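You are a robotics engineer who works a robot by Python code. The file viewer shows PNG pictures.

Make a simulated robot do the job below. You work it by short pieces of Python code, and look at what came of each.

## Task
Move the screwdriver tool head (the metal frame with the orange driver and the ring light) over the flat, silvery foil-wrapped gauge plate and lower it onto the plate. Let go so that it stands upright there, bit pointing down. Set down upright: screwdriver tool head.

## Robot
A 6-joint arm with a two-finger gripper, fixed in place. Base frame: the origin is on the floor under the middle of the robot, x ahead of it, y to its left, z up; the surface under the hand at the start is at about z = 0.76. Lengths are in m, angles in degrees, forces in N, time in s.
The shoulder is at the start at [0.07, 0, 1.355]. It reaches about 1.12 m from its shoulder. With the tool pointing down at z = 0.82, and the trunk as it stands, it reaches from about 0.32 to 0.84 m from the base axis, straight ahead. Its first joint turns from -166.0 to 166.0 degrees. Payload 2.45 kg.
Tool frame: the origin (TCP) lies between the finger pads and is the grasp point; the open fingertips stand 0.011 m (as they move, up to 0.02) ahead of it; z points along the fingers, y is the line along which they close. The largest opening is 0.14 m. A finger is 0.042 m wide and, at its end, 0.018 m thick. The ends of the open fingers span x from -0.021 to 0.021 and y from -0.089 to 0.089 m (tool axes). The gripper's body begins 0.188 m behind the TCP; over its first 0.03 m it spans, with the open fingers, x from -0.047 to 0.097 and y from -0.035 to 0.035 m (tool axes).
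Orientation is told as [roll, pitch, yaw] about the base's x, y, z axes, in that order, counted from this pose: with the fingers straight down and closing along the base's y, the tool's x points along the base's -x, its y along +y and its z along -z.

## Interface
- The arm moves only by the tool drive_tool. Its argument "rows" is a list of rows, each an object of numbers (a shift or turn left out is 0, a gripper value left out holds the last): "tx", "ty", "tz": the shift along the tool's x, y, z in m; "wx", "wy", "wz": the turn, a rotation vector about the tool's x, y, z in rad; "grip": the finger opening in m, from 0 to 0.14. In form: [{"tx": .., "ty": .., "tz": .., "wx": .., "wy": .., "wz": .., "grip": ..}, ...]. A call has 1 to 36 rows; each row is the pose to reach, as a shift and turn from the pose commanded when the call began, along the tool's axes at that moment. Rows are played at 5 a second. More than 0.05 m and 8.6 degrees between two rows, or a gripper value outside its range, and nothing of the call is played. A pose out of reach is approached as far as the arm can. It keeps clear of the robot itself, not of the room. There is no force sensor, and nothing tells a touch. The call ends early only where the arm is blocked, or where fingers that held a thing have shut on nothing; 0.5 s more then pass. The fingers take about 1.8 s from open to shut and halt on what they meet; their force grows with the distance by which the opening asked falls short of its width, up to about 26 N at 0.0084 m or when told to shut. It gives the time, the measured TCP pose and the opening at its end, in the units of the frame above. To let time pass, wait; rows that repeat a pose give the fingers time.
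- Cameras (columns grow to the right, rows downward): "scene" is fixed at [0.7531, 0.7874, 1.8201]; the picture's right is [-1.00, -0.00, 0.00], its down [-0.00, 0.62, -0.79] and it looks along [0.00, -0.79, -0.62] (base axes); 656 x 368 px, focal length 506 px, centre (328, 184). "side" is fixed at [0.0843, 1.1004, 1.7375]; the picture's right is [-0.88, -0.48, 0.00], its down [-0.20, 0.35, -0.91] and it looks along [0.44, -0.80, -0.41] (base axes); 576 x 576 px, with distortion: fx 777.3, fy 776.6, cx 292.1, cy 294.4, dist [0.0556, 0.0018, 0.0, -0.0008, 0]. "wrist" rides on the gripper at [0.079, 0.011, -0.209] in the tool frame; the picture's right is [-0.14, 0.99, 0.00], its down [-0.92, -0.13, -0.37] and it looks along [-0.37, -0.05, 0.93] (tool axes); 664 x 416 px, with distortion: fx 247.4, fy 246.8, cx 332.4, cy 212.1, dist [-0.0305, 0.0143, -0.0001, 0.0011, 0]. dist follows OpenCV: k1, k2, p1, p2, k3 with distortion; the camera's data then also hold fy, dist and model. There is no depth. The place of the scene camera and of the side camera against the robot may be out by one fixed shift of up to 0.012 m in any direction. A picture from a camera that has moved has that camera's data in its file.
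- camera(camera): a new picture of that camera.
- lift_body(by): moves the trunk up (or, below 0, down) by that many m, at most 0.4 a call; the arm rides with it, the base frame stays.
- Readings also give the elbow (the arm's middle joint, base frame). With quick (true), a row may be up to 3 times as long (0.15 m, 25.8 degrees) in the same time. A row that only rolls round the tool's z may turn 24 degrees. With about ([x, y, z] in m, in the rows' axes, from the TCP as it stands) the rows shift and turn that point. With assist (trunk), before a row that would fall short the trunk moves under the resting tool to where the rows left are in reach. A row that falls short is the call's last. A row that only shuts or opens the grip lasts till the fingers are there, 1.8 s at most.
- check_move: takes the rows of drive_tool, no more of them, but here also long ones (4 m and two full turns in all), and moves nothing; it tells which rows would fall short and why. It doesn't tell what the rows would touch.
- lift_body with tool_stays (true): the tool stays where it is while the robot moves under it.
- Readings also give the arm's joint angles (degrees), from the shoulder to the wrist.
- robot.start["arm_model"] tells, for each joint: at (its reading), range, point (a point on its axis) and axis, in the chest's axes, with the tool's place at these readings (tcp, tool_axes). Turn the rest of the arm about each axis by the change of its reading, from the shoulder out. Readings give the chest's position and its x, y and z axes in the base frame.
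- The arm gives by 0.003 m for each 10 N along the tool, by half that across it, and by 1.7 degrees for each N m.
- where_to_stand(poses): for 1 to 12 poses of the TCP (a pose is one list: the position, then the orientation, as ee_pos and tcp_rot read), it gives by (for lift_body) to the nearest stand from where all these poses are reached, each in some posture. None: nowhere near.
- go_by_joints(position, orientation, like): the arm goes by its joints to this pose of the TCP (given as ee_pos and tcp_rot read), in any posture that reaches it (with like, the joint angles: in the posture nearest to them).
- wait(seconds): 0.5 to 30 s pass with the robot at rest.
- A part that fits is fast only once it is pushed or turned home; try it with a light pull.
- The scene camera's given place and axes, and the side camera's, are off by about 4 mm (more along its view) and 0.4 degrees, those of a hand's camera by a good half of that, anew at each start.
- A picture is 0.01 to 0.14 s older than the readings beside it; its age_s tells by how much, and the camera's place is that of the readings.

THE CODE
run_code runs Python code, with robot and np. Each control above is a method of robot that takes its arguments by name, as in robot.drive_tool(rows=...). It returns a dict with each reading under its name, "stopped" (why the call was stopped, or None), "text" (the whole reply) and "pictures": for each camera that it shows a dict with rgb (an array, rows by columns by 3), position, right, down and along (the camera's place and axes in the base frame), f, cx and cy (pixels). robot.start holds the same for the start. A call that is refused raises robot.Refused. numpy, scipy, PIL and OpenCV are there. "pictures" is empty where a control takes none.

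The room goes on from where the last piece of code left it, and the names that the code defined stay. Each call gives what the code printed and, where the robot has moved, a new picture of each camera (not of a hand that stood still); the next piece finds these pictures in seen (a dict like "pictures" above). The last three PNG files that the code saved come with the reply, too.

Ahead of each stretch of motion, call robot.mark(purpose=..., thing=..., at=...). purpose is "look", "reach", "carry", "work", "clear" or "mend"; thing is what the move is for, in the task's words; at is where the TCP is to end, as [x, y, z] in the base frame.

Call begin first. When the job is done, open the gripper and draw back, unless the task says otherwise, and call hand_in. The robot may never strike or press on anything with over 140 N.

Request:
begin()

```text
The code runs in /workdir/runs/start0.
time_s: 0.0
ee_pos: [0.649, -0.0029, 1.3629]
tcp_rot: [0.0, 0.1, 0.0]
opening: 0.14
joint angles: [0.3, 22.2, 0.0, 79.8, 0.0, 77.9, -0.3]
elbow: [0.2659, -0.0017, 1.7232]
trunk travel left (down, up): [-0.165, 0.065]
chest position: [0.0407, 0.0008, 1.354]
chest axes: [[1.0, 0.0, 0.0], [0.0, 1.0, 0.0], [0.0, 0.0, 1.0]]
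at 0 s; pictures: scene, wrist, side
```

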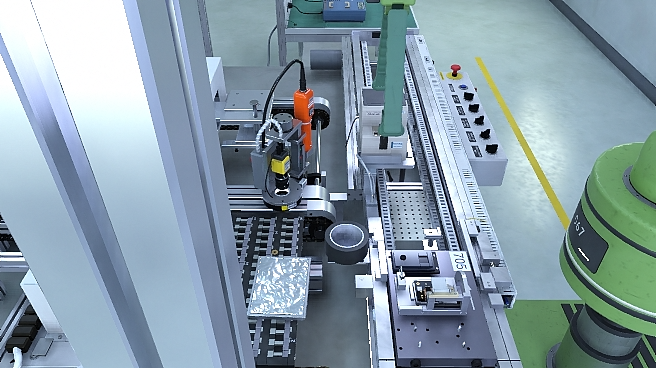

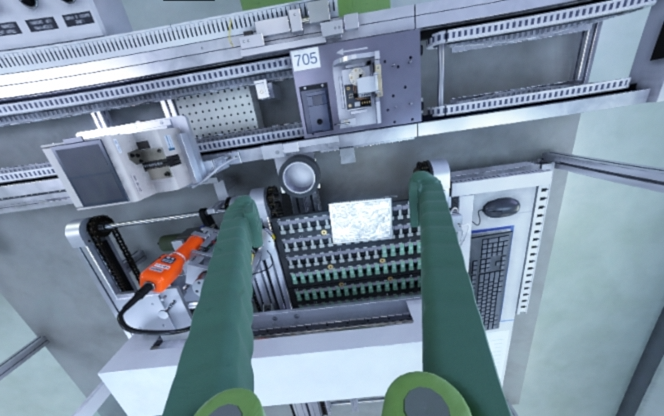

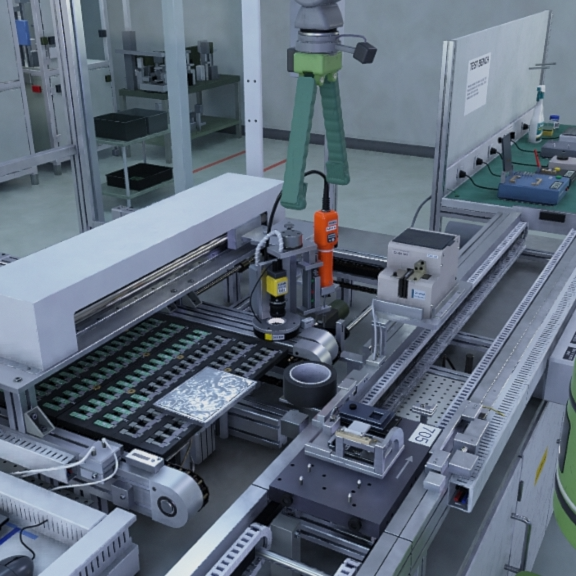

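```python
from PIL import Image
import cv2
print(robot.start.keys())
for k,v in robot.start.items():
    if k not in('pictures',): print(k,v)
P0=robot.start['pictures']
for k,p in P0.items():
    print(k,{a:(b if a!='rgb' else b.shape) for a,b in p.items()})
def crop(p,box,s,name):
    im=Image.fromarray(p['rgb']).crop(box)
    im=im.resize((int(im.width*s),int(im.height*s)),Image.BICUBIC); im.save(name)
crop(P0['scene'],(220,40,380,240),5,'a.png')
crop(P0['side'],(220,150,380,370),5,'b.png')
crop(P0['wrist'],(90,160,420,350),3.5,'c.png')
```

```text
dict_keys(['stopped', 'text', 'time_s', 'ee_pos', 'tcp_rot', 'opening', 'joint angles', 'elbow', 'trunk travel left (down, up)', 'chest position', 'chest axes', 'pictures', 'arm_model'])
stopped None
text time_s: 0.0
ee_pos: [0.649, -0.0029, 1.3629]
tcp_rot: [0.0, 0.1, 0.0]
opening: 0.14
joint angles: [0.3, 22.2, 0.0, 79.8, 0.0, 77.9, -0.3]
elbow: [0.2659, -0.0017, 1.7232]
trunk travel left (down, up): [-0.165, 0.065]
chest position: [0.0407, 0.0008, 1.354]
chest axes: [[1.0, 0.0, 0.0], [0.0, 1.0, 0.0], [0.0, 0.0, 1.0]]
time_s 0.0
ee_pos [0.649, -0.0029, 1.3629]
tcp_rot [0.0, 0.1, 0.0]
opening 0.14
joint angles [0.3, 22.2, 0.0, 79.8, 0.0, 77.9, -0.3]
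elbow [0.2659, -0.0017, 1.7232]
trunk travel left (down, up) [-0.165, 0.065]
chest position [0.0407, 0.0008, 1.354]
chest axes [[1.0, 0.0, 0.0], [0.0, 1.0, 0.0], [0.0, 0.0, 1.0]]
arm_model {'at': [0.31, 22.24, 0.0, 79.83, 0.0, 77.94, -0.31], 'range': [[-164.0, 164.0], [-84.0, 118.0], [0.0, 0.0], [2.0, 147.0], [-164.0, 164.0], [-115.0, 115.0], [-172.0, 172.0]], 'point': [[0.03, 0.0, -0.175], [0.03, 0.0, 0.0], [0.0772, -0.0003, 0.1155], [0.2245, -0.0011, 0.3699], [0.353, -0.0017, 0.3834], [0.6084, -0.0031, 0.3288], [0.6084, -0.0031, 0.2588]], 'axis': [[0.0, 0.0, -1.0], [0.0054, 1.0, 0.0], [0.0, 0.0, 0.0], [0.0054, 1.0, 0.0], [0.9779, -0.0053, -0.209], [0.0054, 1.0, 0.0], [0.0, 0.0, -1.0]], 'slides': [False, False, False, False, False, False, False], 'tcp': [0.6084, -0.0031, 0.0088], 'tool_axes': [[-1.0, 0.0, 0.0], [0.0, 1.0, 0.0], [0.0, 0.0, -1.0]]}
scene {'position': array([0.7531, 0.7874, 1.8201]), 'right': array([-1.    , -0.0025,  0.    ]), 'down': array([-0.0016,  0.6163, -0.7875]), 'along': array([ 0.002 , -0.7875, -0.6163]), 'f': 505.5, 'cx': 328.0, 'cy': 184.0, 'age_s': 0.108, 'rgb': (368, 656, 3)}
wrist {'position': array([0.5698, 0.007 , 1.572 ]), 'right': array([1.367e-01, 9.906e-01, 2.000e-04]), 'down': array([ 0.9208, -0.1271,  0.3689]), 'along': array([ 0.3655, -0.0503, -0.9295]), 'f': 247.4, 'cx': 332.4, 'cy': 212.1, 'fy': 246.8, 'dist': array([-0.0305,  0.0143, -0.0001,  0.0011,  0.    ]), 'model': 'radial', 'age_s': 0.123, 'rgb': (416, 664, 3)}
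side {'position': array([0.0843, 1.1004, 1.7375]), 'right': array([-0.8755, -0.4831,  0.    ]), 'down': array([-0.1958,  0.3548, -0.9142]), 'along': array([ 0.4417, -0.8004, -0.4053]), 'f': 777.3, 'cx': 292.1, 'cy': 294.4, 'fy': 776.6, 'dist': array([ 0.0556,  0.0018,  0.    , -0.0008,  0.    ]), 'model': 'radial', 'age_s': 0.102, 'rgb': (576, 576, 3)}
at 0 s; pictures: a.png, b.png, c.png
```

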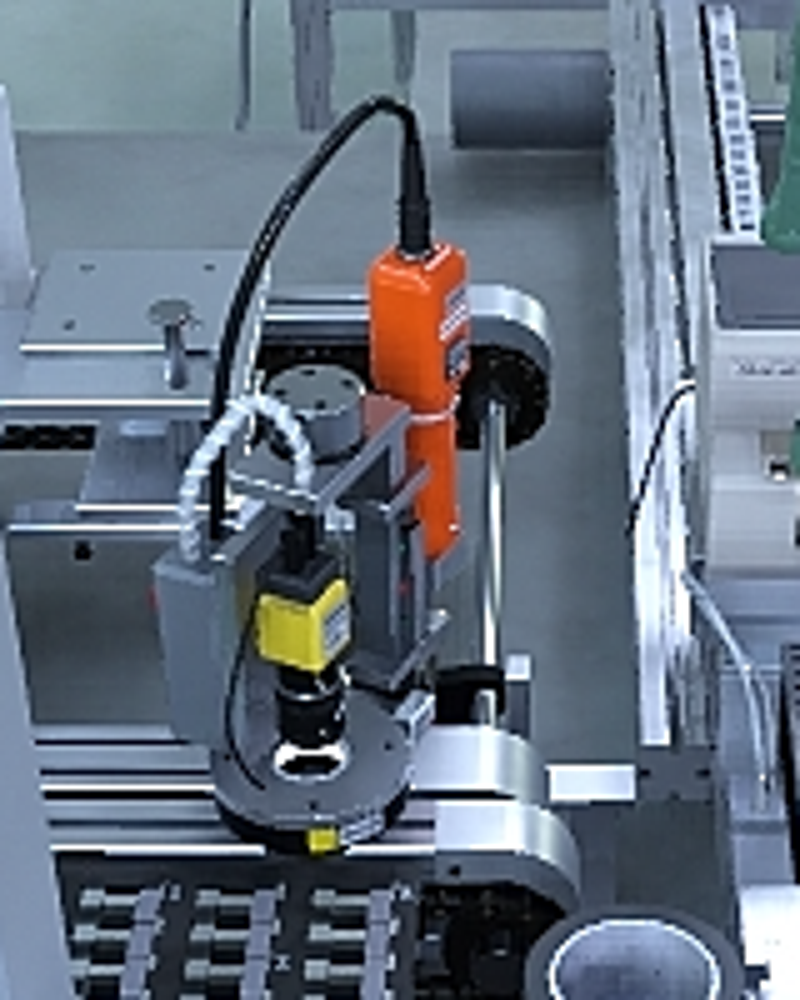

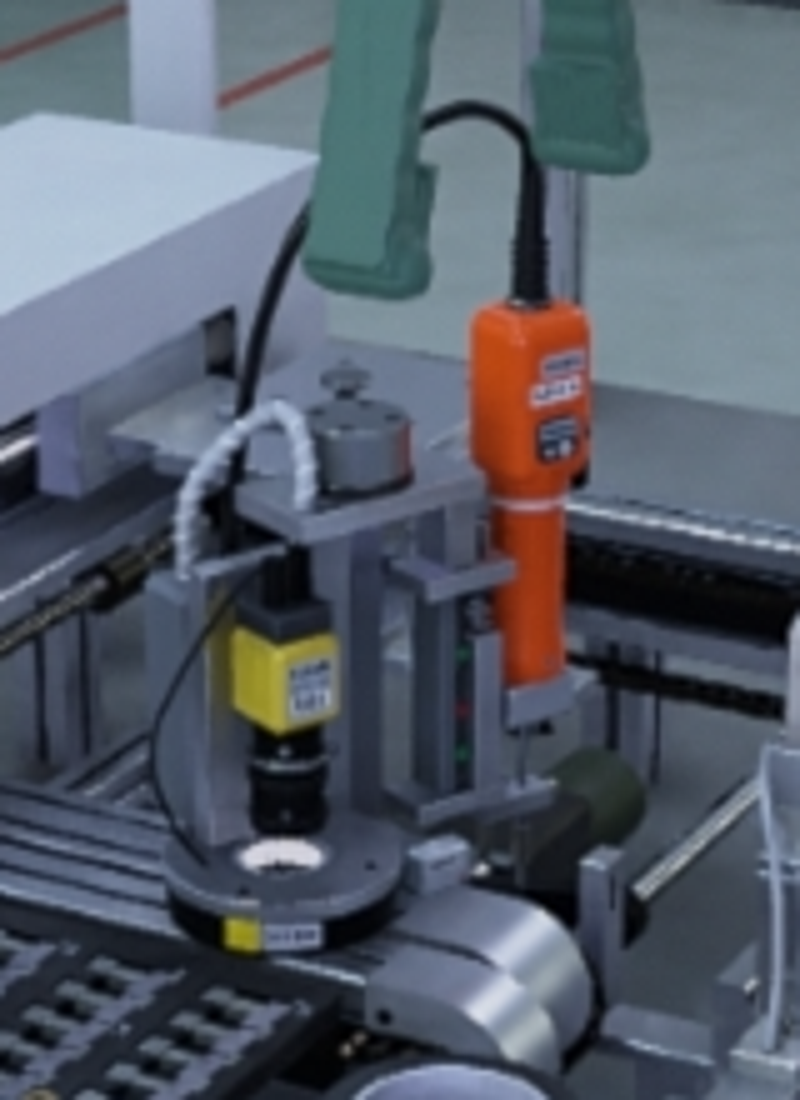

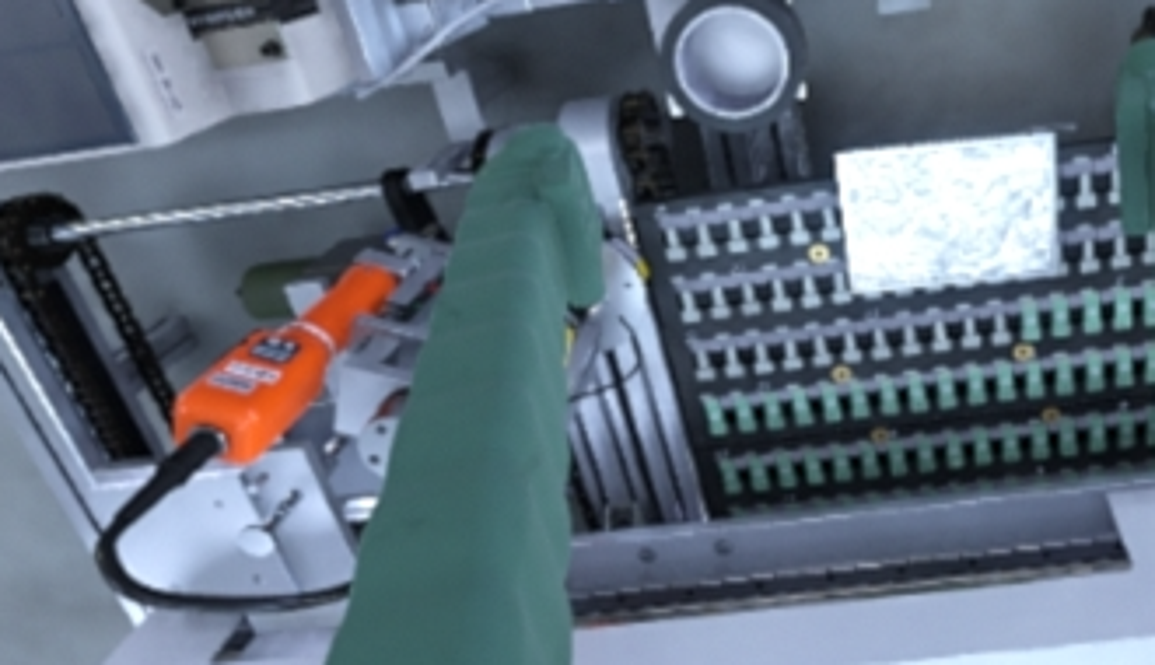

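```python
def Kd(p):
    K=np.array([[p['f'],0,p['cx']],[0,p.get('fy',p['f']),p['cy']],[0,0,1.]])
    d=np.array(p.get('dist',np.zeros(5)),float)
    return K,d
def Rm(p): return np.array([p['right'],p['down'],p['along']],float)
def ray(p,uv):
    K,d=Kd(p)
    n=cv2.undistortPoints(np.array([[uv]],float),K,d)[0,0]
    v=Rm(p).T@np.array([n[0],n[1],1]); return np.array(p['position'],float),v/np.linalg.norm(v)
def proj(p,X):
    K,d=Kd(p); X=np.atleast_2d(np.array(X,float))
    Xc=(X-p['position'])@Rm(p).T
    return cv2.projectPoints(Xc,np.zeros(3),np.zeros(3),K,d)[0][:,0]
def tri(*obs):
    A=np.zeros((3,3));b=np.zeros(3)
    for p,uv in obs:
        o,v=ray(p,uv);M=np.eye(3)-np.outer(v,v);A+=M;b+=M@o
    X=np.linalg.solve(A,b)
    return X.round(4),[ (proj(p,X)[0]-uv).round(1).tolist() for p,uv in obs]
def onz(p,uv,z):
    o,v=ray(p,uv);return (o+v*(z-o[2])/v[2]).round(4)
from PIL import ImageDraw
def crop(p,box,s,name,grid=10,pts=None):
    im=Image.fromarray(p['rgb']).crop(box)
    im=im.resize((int(im.width*s),int(im.height*s)),Image.LANCZOS)
    d=ImageDraw.Draw(im)
    if grid:
        for u in range((box[0]//grid+1)*grid,box[2],grid):
            x=(u+.5-box[0])*s; d.line([x,0,x,8],fill='yellow'); d.text((x+2,8),str(u),fill='yellow')
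        for v in range((box[1]//grid+1)*grid,box[3],grid):
            y=(v+.5-box[1])*s; d.line([0,y,8,y],fill='yellow'); d.text((10,y-5),str(v),fill='yellow')
    if pts is not None:
        for uv in proj(p,pts):
            x=(uv[0]+.5-box[0])*s;y=(uv[1]+.5-box[1])*s
            d.ellipse([x-2,y-2,x+2,y+2],fill='red')
    im.save(name)
def c2p(box,s,x,y): return (box[0]+x/s-.5, box[1]+y/s-.5)
sc,si,wr=P0['scene'],P0['side'],P0['wrist']
A=lambda x,y:(sc,c2p((220,40),5,x,y)); B=lambda x,y:(si,c2p((220,150),5,x,y)); C=lambda x,y:(wr,c2p((90,160),3.5,x,y))
print('flange top',tri(A(315,388),B(358,416)))
print('driver top',tri(A(415,253),B(530,305),C(212,440)))
print('ring ctr',tri(A(308,760),B(282,857)))
print('top plate near corner',tri(A(315,503),B(302,526)))
print('cable top',tri(A(382,102),B(475,110)))
print('yellow label',tri(A(321,838),B(243,935),C(643,268)))
crop(sc,(235,240,335,335),9,'a.png')
crop(si,(140,340,290,440),7,'b.png')
crop(wr,(310,180,410,260),9,'c.png')
```

```text
flange top (array([ 0.8708, -0.3206,  1.1668]), [[-0.1, 0.1], [0.0, -0.1]])
driver top (array([ 0.815 , -0.3692,  1.2113]), [[2.3, 2.1], [-1.5, 0.6], [-3.6, 3.8]])
ring ctr (array([ 0.8812, -0.2671,  0.9698]), [[0.1, -0.2], [-0.2, 0.3]])
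top plate near corner (array([ 0.8686, -0.2663,  1.1333]), [[-0.0, 0.0], [0.0, -0.0]])
cable top (array([ 0.8341, -0.3598,  1.3015]), [[-0.2, 0.6], [0.3, -0.6]])
yellow label (array([ 0.8637, -0.2011,  0.9649]), [[2.4, 1.7], [-0.5, -0.1], [-0.9, 2.4]])
at 0 s; pictures: a.png, b.png, c.png
```

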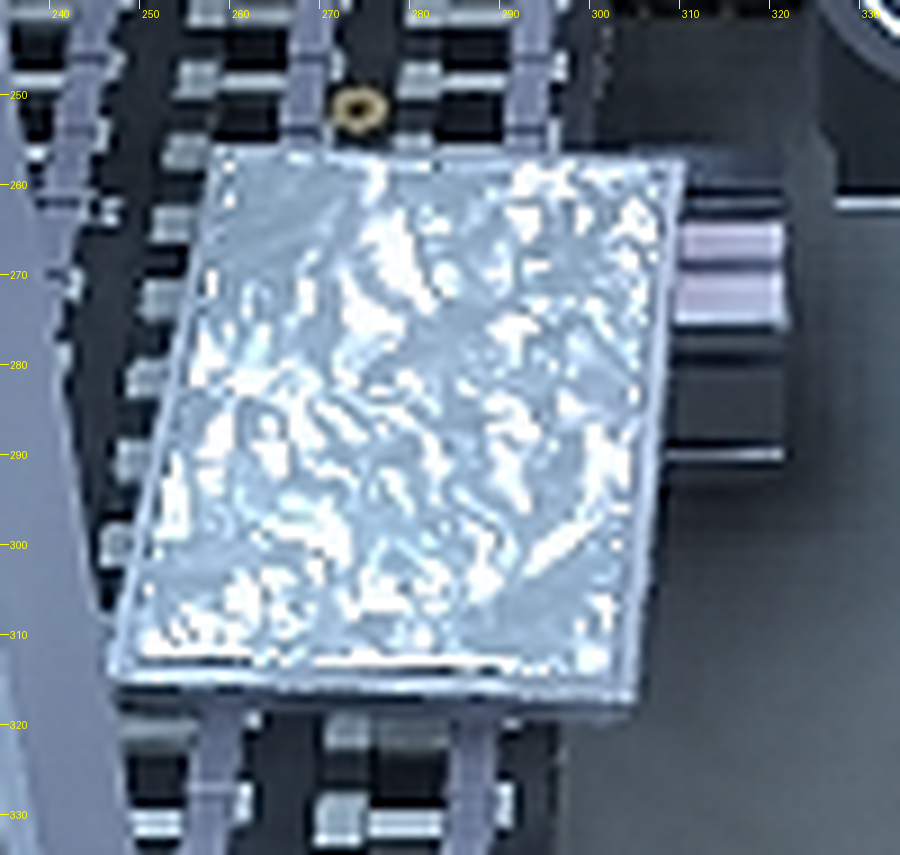

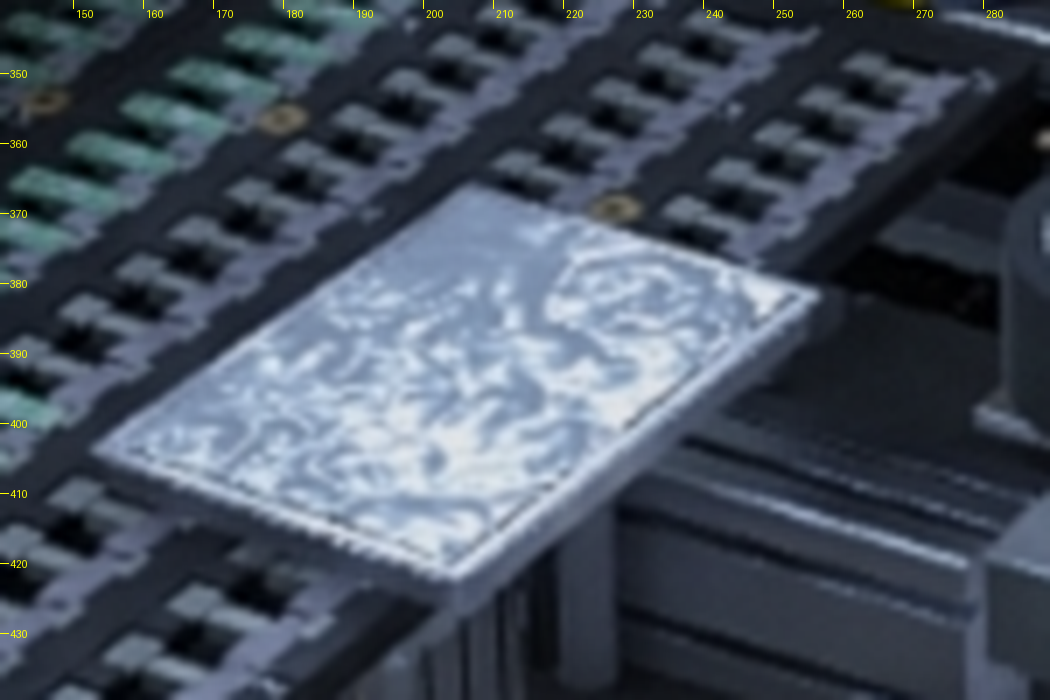

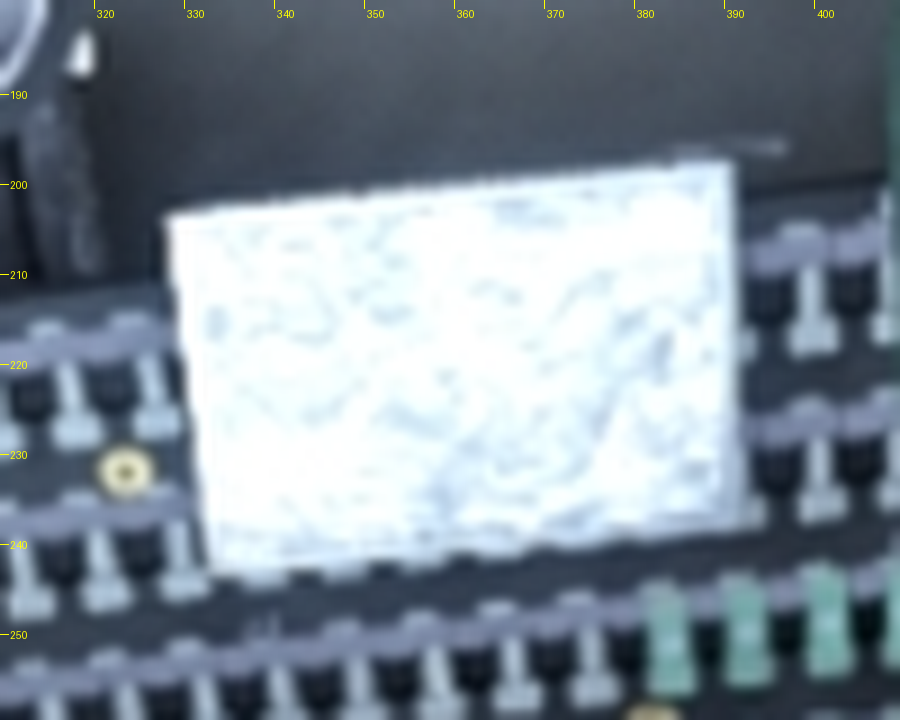

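```python
A2=lambda x,y:(sc,c2p((235,240),9,x,y)); B2=lambda x,y:(si,c2p((140,340),7,x,y)); C2=lambda x,y:(wr,c2p((310,180),9,x,y))
corr=[(A2(212,151),B2(470,183),C2(211,577)),(A2(685,160),B2(822,293),C2(165,215)),(A2(636,699),B2(455,577),C2(733,161)),(A2(107,678),B2(92,450),C2(745,526)),(A2(358,108),B2(616,208),C2(126,472))]
for c in corr:
    print(tri(*c),tri(*c[:2]),tri(c[0],c[2]),tri(c[1],c[2]),sep='\n',end='\n\n')
crop(sc,(240,100,335,220),9,'a.png')
crop(si,(240,215,360,360),8,'b.png')
crop(wr,(110,195,290,345),6,'c.png')
```

```text
(array([ 0.914 , -0.0397,  0.9556]), [[2.1, 0.6], [-0.2, 0.8], [-0.3, 2.1]])
(array([ 0.9198, -0.0472,  0.9513]), [[0.2, -0.4], [-0.4, 0.4]])
(array([ 0.9149, -0.0401,  0.9528]), [[1.9, 1.3], [-0.4, 1.9]])
(array([ 0.9086, -0.037 ,  0.9588]), [[1.1, 0.6], [0.4, 0.9]])

(array([ 0.7912, -0.0364,  0.9558]), [[2.0, 0.7], [-0.1, 0.4], [-0.3, 2.0]])
(array([ 0.796 , -0.0437,  0.9511]), [[0.1, -0.2], [-0.2, 0.2]])
(array([ 0.7914, -0.0366,  0.9546]), [[1.9, 1.0], [-0.3, 1.9]])
(array([ 0.7872, -0.034 ,  0.9581]), [[1.0, 0.4], [0.4, 0.7]])

(array([0.7983, 0.1315, 0.9545]), [[1.9, 0.3], [0.7, 0.8], [0.1, 2.1]])
(array([0.8021, 0.129 , 0.9532]), [[0.1, -0.2], [-0.2, 0.2]])
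(array([0.798 , 0.131 , 0.9519]), [[2.0, 0.9], [-0.3, 1.8]])
(array([0.7952, 0.1326, 0.9563]), [[1.7, 0.8], [0.6, 1.2]])

(array([0.9196, 0.1282, 0.9553]), [[2.4, 1.0], [0.1, 0.6], [-0.2, 2.2]])
(array([0.9258, 0.1216, 0.9506]), [[0.1, -0.2], [-0.2, 0.2]])
(array([0.9199, 0.1281, 0.9537]), [[2.4, 1.5], [-0.4, 2.0]])
(array([0.915, 0.13 , 0.957]), [[1.4, 0.9], [0.5, 1.0]])

(array([ 0.8781, -0.062 ,  0.9471]), [[2.3, 1.1], [-0.2, 0.3], [-0.4, 2.1]])
(array([ 0.8848, -0.0723,  0.9406]), [[0.0, -0.1], [-0.1, 0.1]])
(array([ 0.8785, -0.0621,  0.946 ]), [[2.1, 1.4], [-0.5, 2.1]])
(array([ 0.8728, -0.0588,  0.9497]), [[1.0, 0.5], [0.4, 0.8]])
at 0 s; pictures: a.png, b.png, c.png
```

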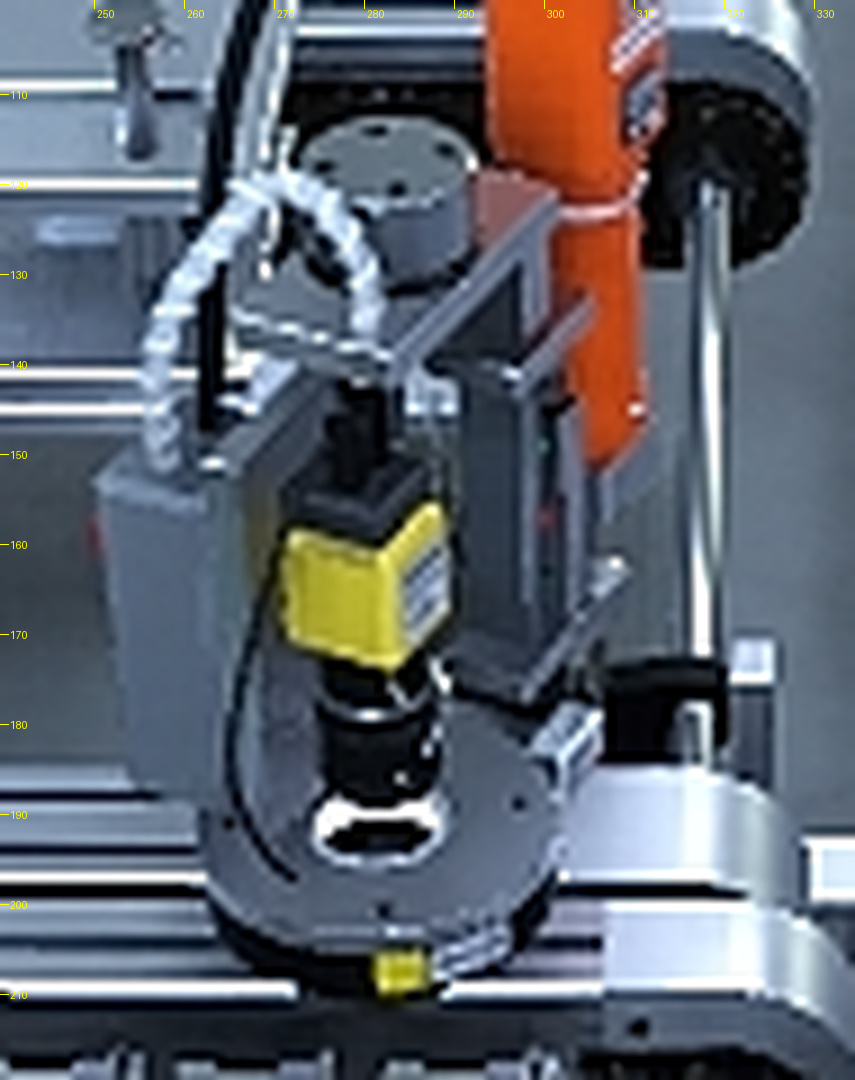

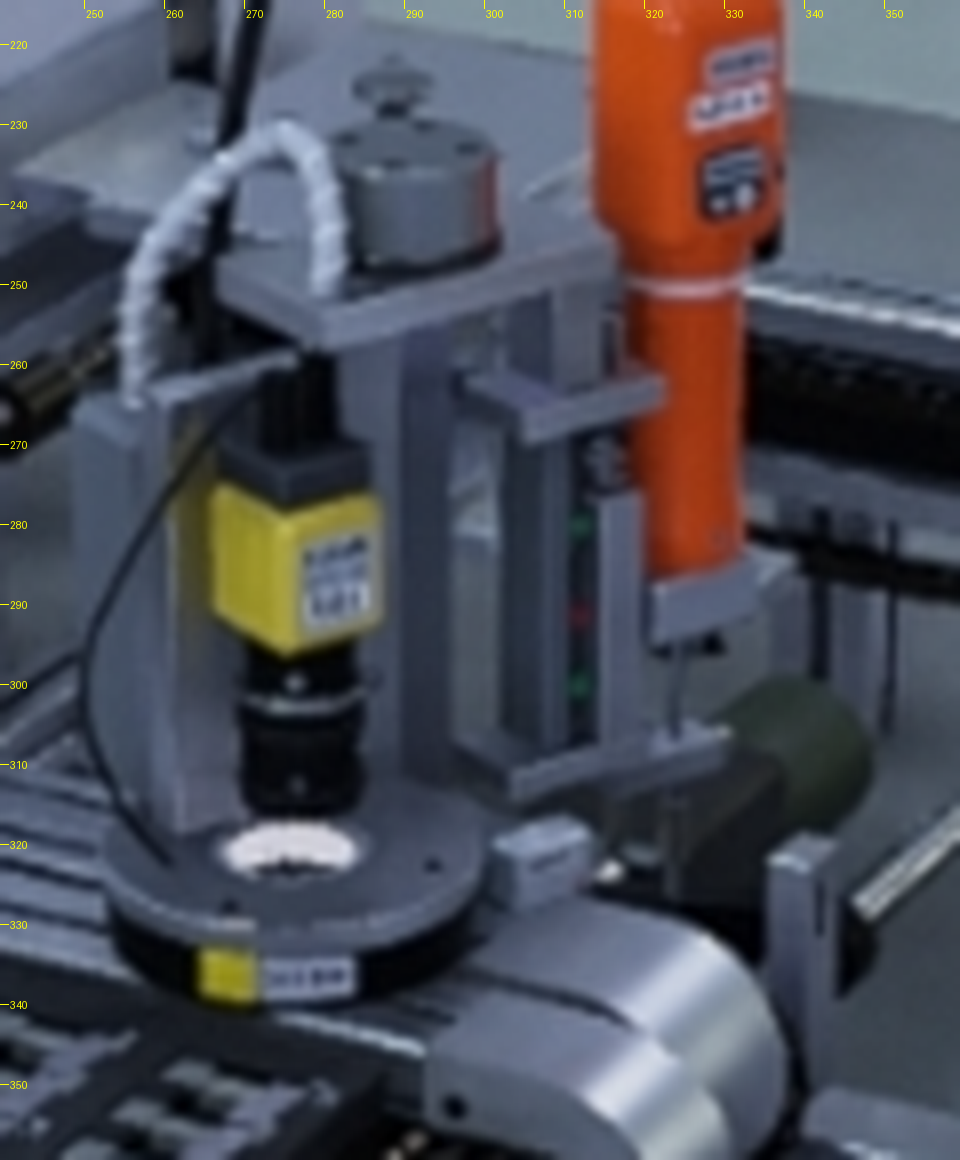

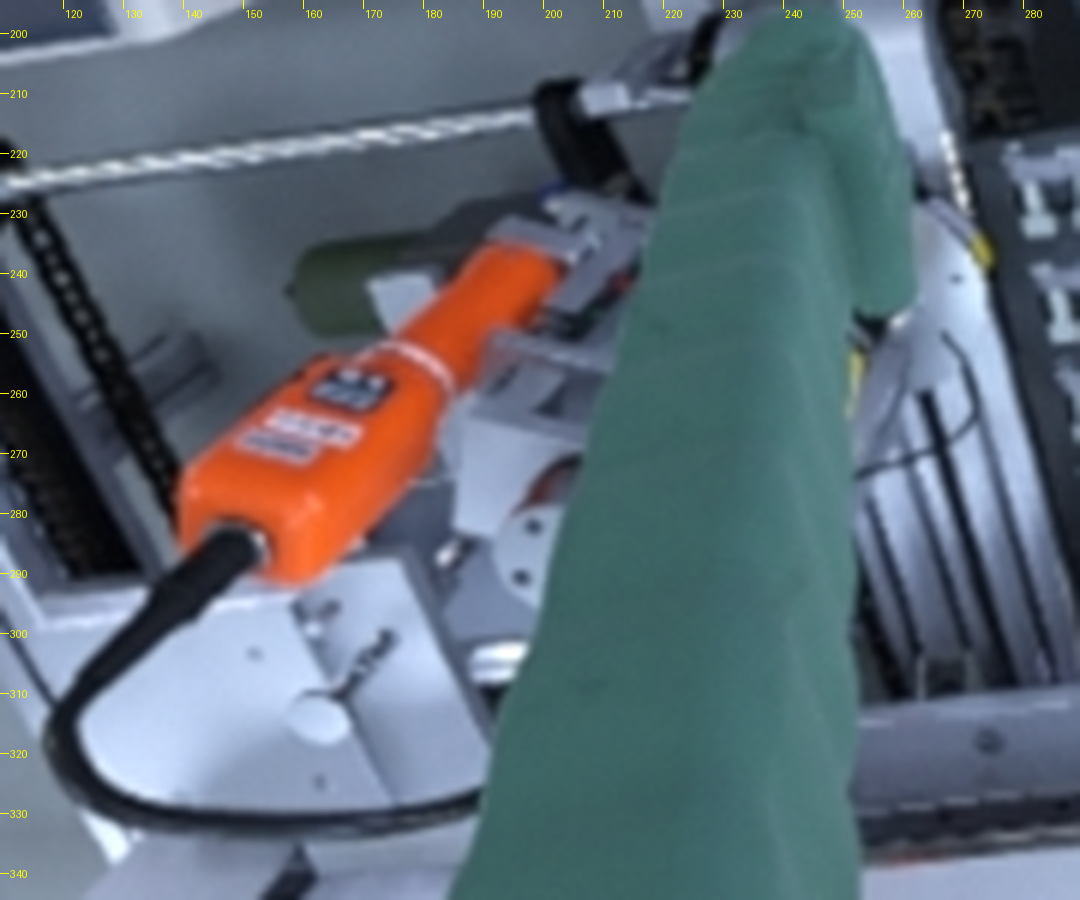

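```python
tcp0=np.array(robot.start['ee_pos'])
pts=[tcp0+np.array([sx*0.021,sy*y,-0.011]) for sx in(-1,1) for sy in(-1,1) for y in(0.07,0.089)]
crop(sc,(355,0,435,150),7,'a.png',pts=pts)
crop(si,(265,0,385,220),5,'b.png',pts=pts)
crop(wr,(200,150,470,280),4,'c.png',pts=pts)
for t in (0,10,15,20,25,30,40):
    print(t,robot.where_to_stand(poses=[[0.865,-0.31,1.155,0,-t,-25],[0.865,-0.31,1.22,0,-t,-25],[0.85,0.03,1.17,0,-t,-25]])['text'])
```

```text
0 by: None
10 by: None
15 by: None
20 by: 0.0
25 by: 0.0
30 by: 0.0
40 by: 0.0
at 0 s; pictures: scene, wrist, side, a.png, b.png, c.png
```

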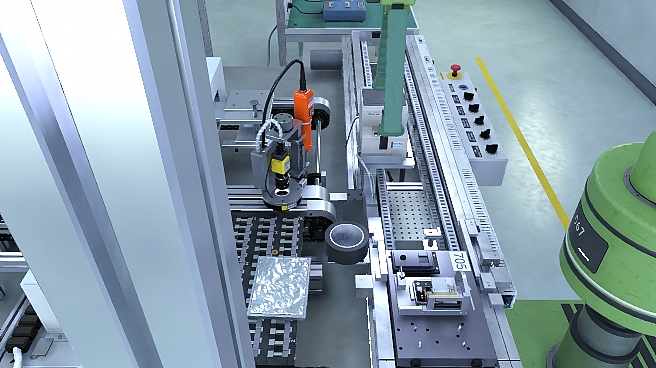

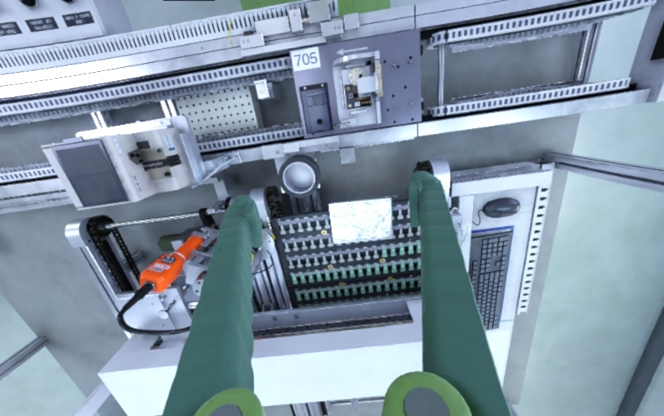

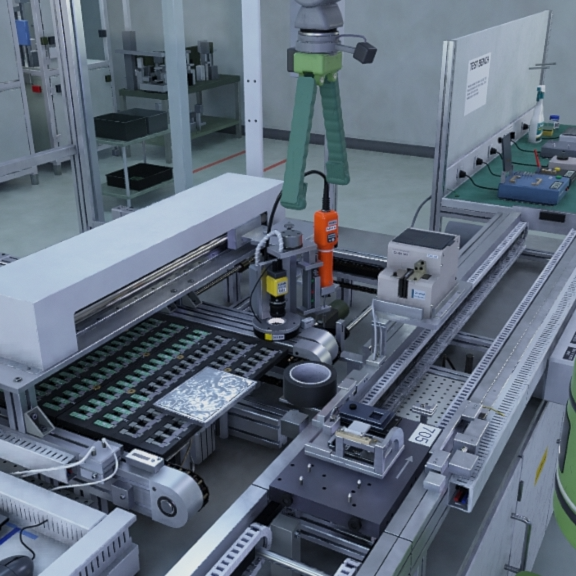

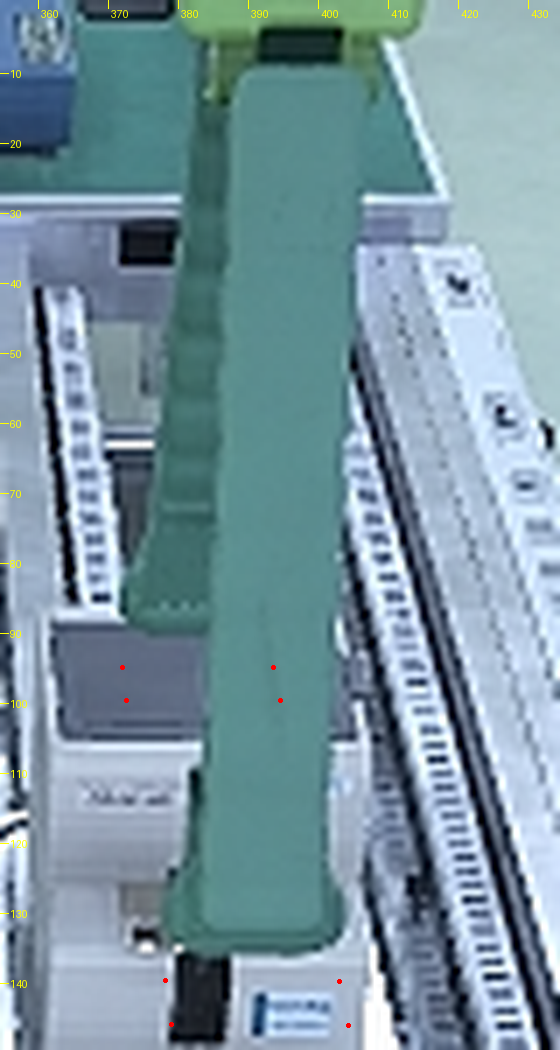

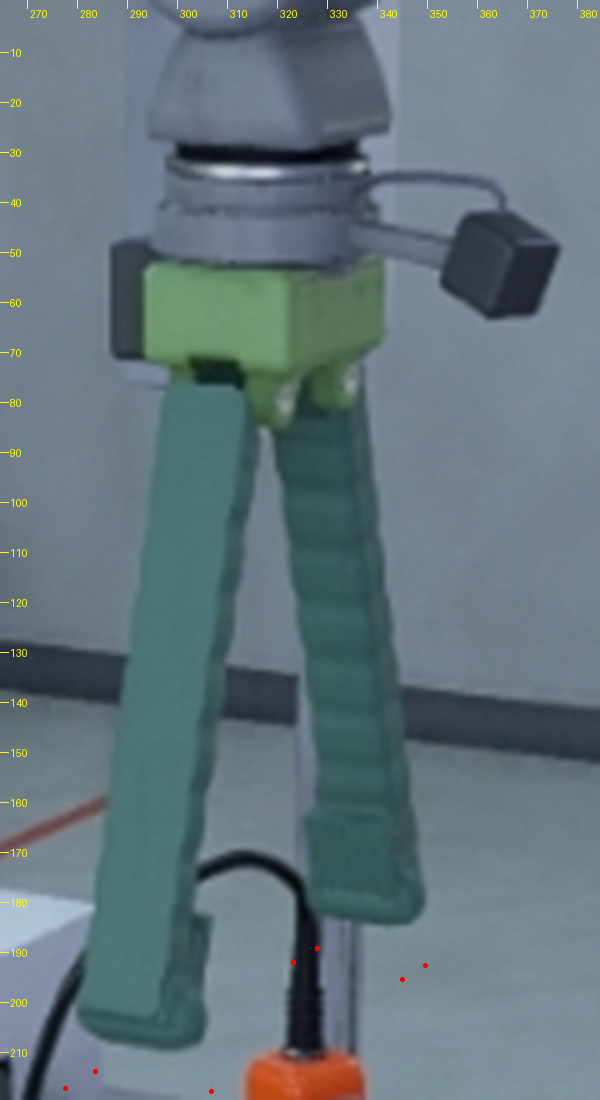

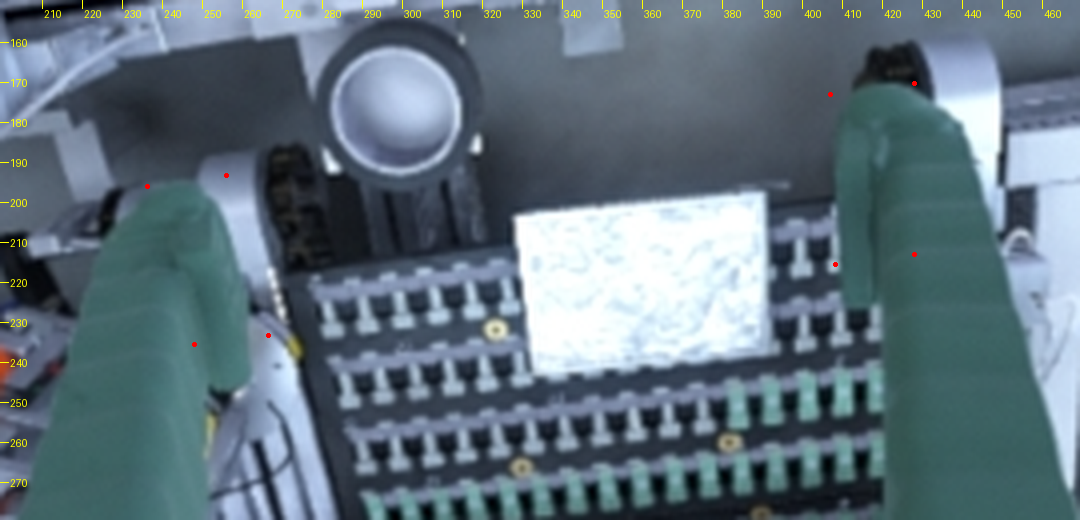

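```python
A3=lambda x,y:(sc,c2p((240,100),9,x,y)); B3=lambda x,y:(si,c2p((240,215),8,x,y)); C3=lambda x,y:(wr,c2p((110,195),6,x,y))
F={
'bolt near':(A3(397,188),B3(395,162)),
'bolt right':(A3(446,149),B3(468,148),C3(533,526)),
'bolt far':(A3(377,129),B3(424,126),C3(521,577)),
'bolt left':(A3(324,166),B3(347,138)),
'tp near':(A3(393,360),B3(328,320)),
'tp left':(A3(228,315),B3(215,270)),
'tp right':(A3(558,192),B3(615,238),C3(457,421)),
'ring hole front':(A3(384,909),B3(230,906),C3(957,279)),
'ring hole right':(A3(519,802),B3(433,865)),
'ring ctr':(A3(378,829),B3(290,850)),
'yellow top corner':(A3(385,553),B3(288,513)),
'yellow bot corner':(A3(392,670),B3(288,654)),
'white top':(A3(275,180),B3(280,130)),
'white box end':(A3(162,465),B3(132,402)),
'bracket up near':(A3(515,376),B3(528,413)),
'bracket up far':(A3(592,298),B3(664,377),C3(492,330)),
'bracket low near':(A3(522,690),B3(512,775)),
'bracket low far':(A3(625,565),B3(732,730),C3(548,200)),
'small box':(A3(560,752),B3(528,853)),
'box top left':(A3(97,482),B3(72,405)),
}
for k,v in F.items(): print(k,tri(*v[:2]), tri(*v) if len(v)>2 else '')
crop(sc,(320,170,520,368),5,'a.png')
crop(si,(255,340,495,560),4.5,'b.png')
crop(wr,(240,10,440,200),5,'c.png')
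```

```text
bolt near (array([ 0.8666, -0.3027,  1.1681]), [[-0.0, 0.0], [-0.0, 0.0]]) 
bolt right (array([ 0.8544, -0.3224,  1.1685]), [[-0.1, 0.2], [0.1, -0.1]]) (array([ 0.847 , -0.3053,  1.1734]), [[2.4, 2.0], [-0.7, 0.6], [-2.1, 3.9]])
bolt far (array([ 0.8747, -0.3343,  1.1679]), [[-0.1, 0.2], [0.1, -0.2]]) (array([ 0.8672, -0.3174,  1.1725]), [[2.3, 2.0], [-0.7, 0.6], [-2.1, 3.9]])
bolt left (array([ 0.8878, -0.3139,  1.1682]), [[-0.1, 0.1], [0.0, -0.1]]) 
tp near (array([ 0.8671, -0.2668,  1.1343]), [[-0.1, 0.2], [0.1, -0.2]]) 
tp left (array([ 0.9152, -0.289 ,  1.1336]), [[-0.2, 0.6], [0.4, -0.5]]) 
tp right (array([ 0.8251, -0.3539,  1.1366]), [[0.0, -0.1], [-0.1, 0.1]]) (array([ 0.8196, -0.3395,  1.1412]), [[1.8, 1.2], [-0.8, 0.6], [-1.6, 2.6]])
ring hole front (array([ 0.8753, -0.2241,  0.9734]), [[-0.0, 0.1], [0.0, -0.0]]) (array([ 0.8683, -0.21  ,  0.9808]), [[2.1, 1.4], [-0.5, 0.1], [-0.8, 2.1]])
ring hole right (array([ 0.8387, -0.274 ,  0.9733]), [[-0.0, 0.1], [0.0, -0.0]]) 
ring ctr (array([ 0.8798, -0.2641,  0.9719]), [[0.1, -0.2], [-0.2, 0.3]]) 
yellow top corner (array([ 0.8706, -0.2493,  1.0825]), [[0.0, -0.1], [-0.1, 0.2]]) 
yellow bot corner (array([ 0.8712, -0.2502,  1.0404]), [[-0.0, 0.1], [0.0, -0.0]]) 
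white top (array([ 0.8996, -0.2973,  1.1736]), [[-0.1, 0.1], [0.0, -0.1]]) 
white box end (array([ 0.9349, -0.2744,  1.0944]), [[-0.1, 0.1], [0.0, -0.0]]) 
bracket up near (array([ 0.8379, -0.3267,  1.0909]), [[0.0, -0.1], [-0.1, 0.2]]) 
bracket up far (array([ 0.817 , -0.3694,  1.0909]), [[0.0, -0.2], [-0.2, 0.2]]) (array([ 0.8089, -0.3473,  1.0991]), [[2.7, 1.7], [-1.3, 0.6], [-2.1, 3.3]])
bracket low near (array([ 0.8395, -0.3211,  0.9807]), [[0.1, -0.3], [-0.2, 0.3]]) 
bracket low far (array([ 0.8111, -0.4061,  0.9669]), [[0.1, -0.3], [-0.2, 0.3]]) (array([ 0.8049, -0.3866,  0.9762]), [[2.0, 1.1], [-1.5, 0.3], [-1.4, 1.6]])
small box (array([ 0.8283, -0.3111,  0.9636]), [[-0.0, 0.0], [-0.0, 0.0]]) 
box top left (array([ 0.9532, -0.2717,  1.0906]), [[-0.0, -0.0], [-0.0, 0.0]])
at 0 s; pictures: a.png, b.png, c.png
```

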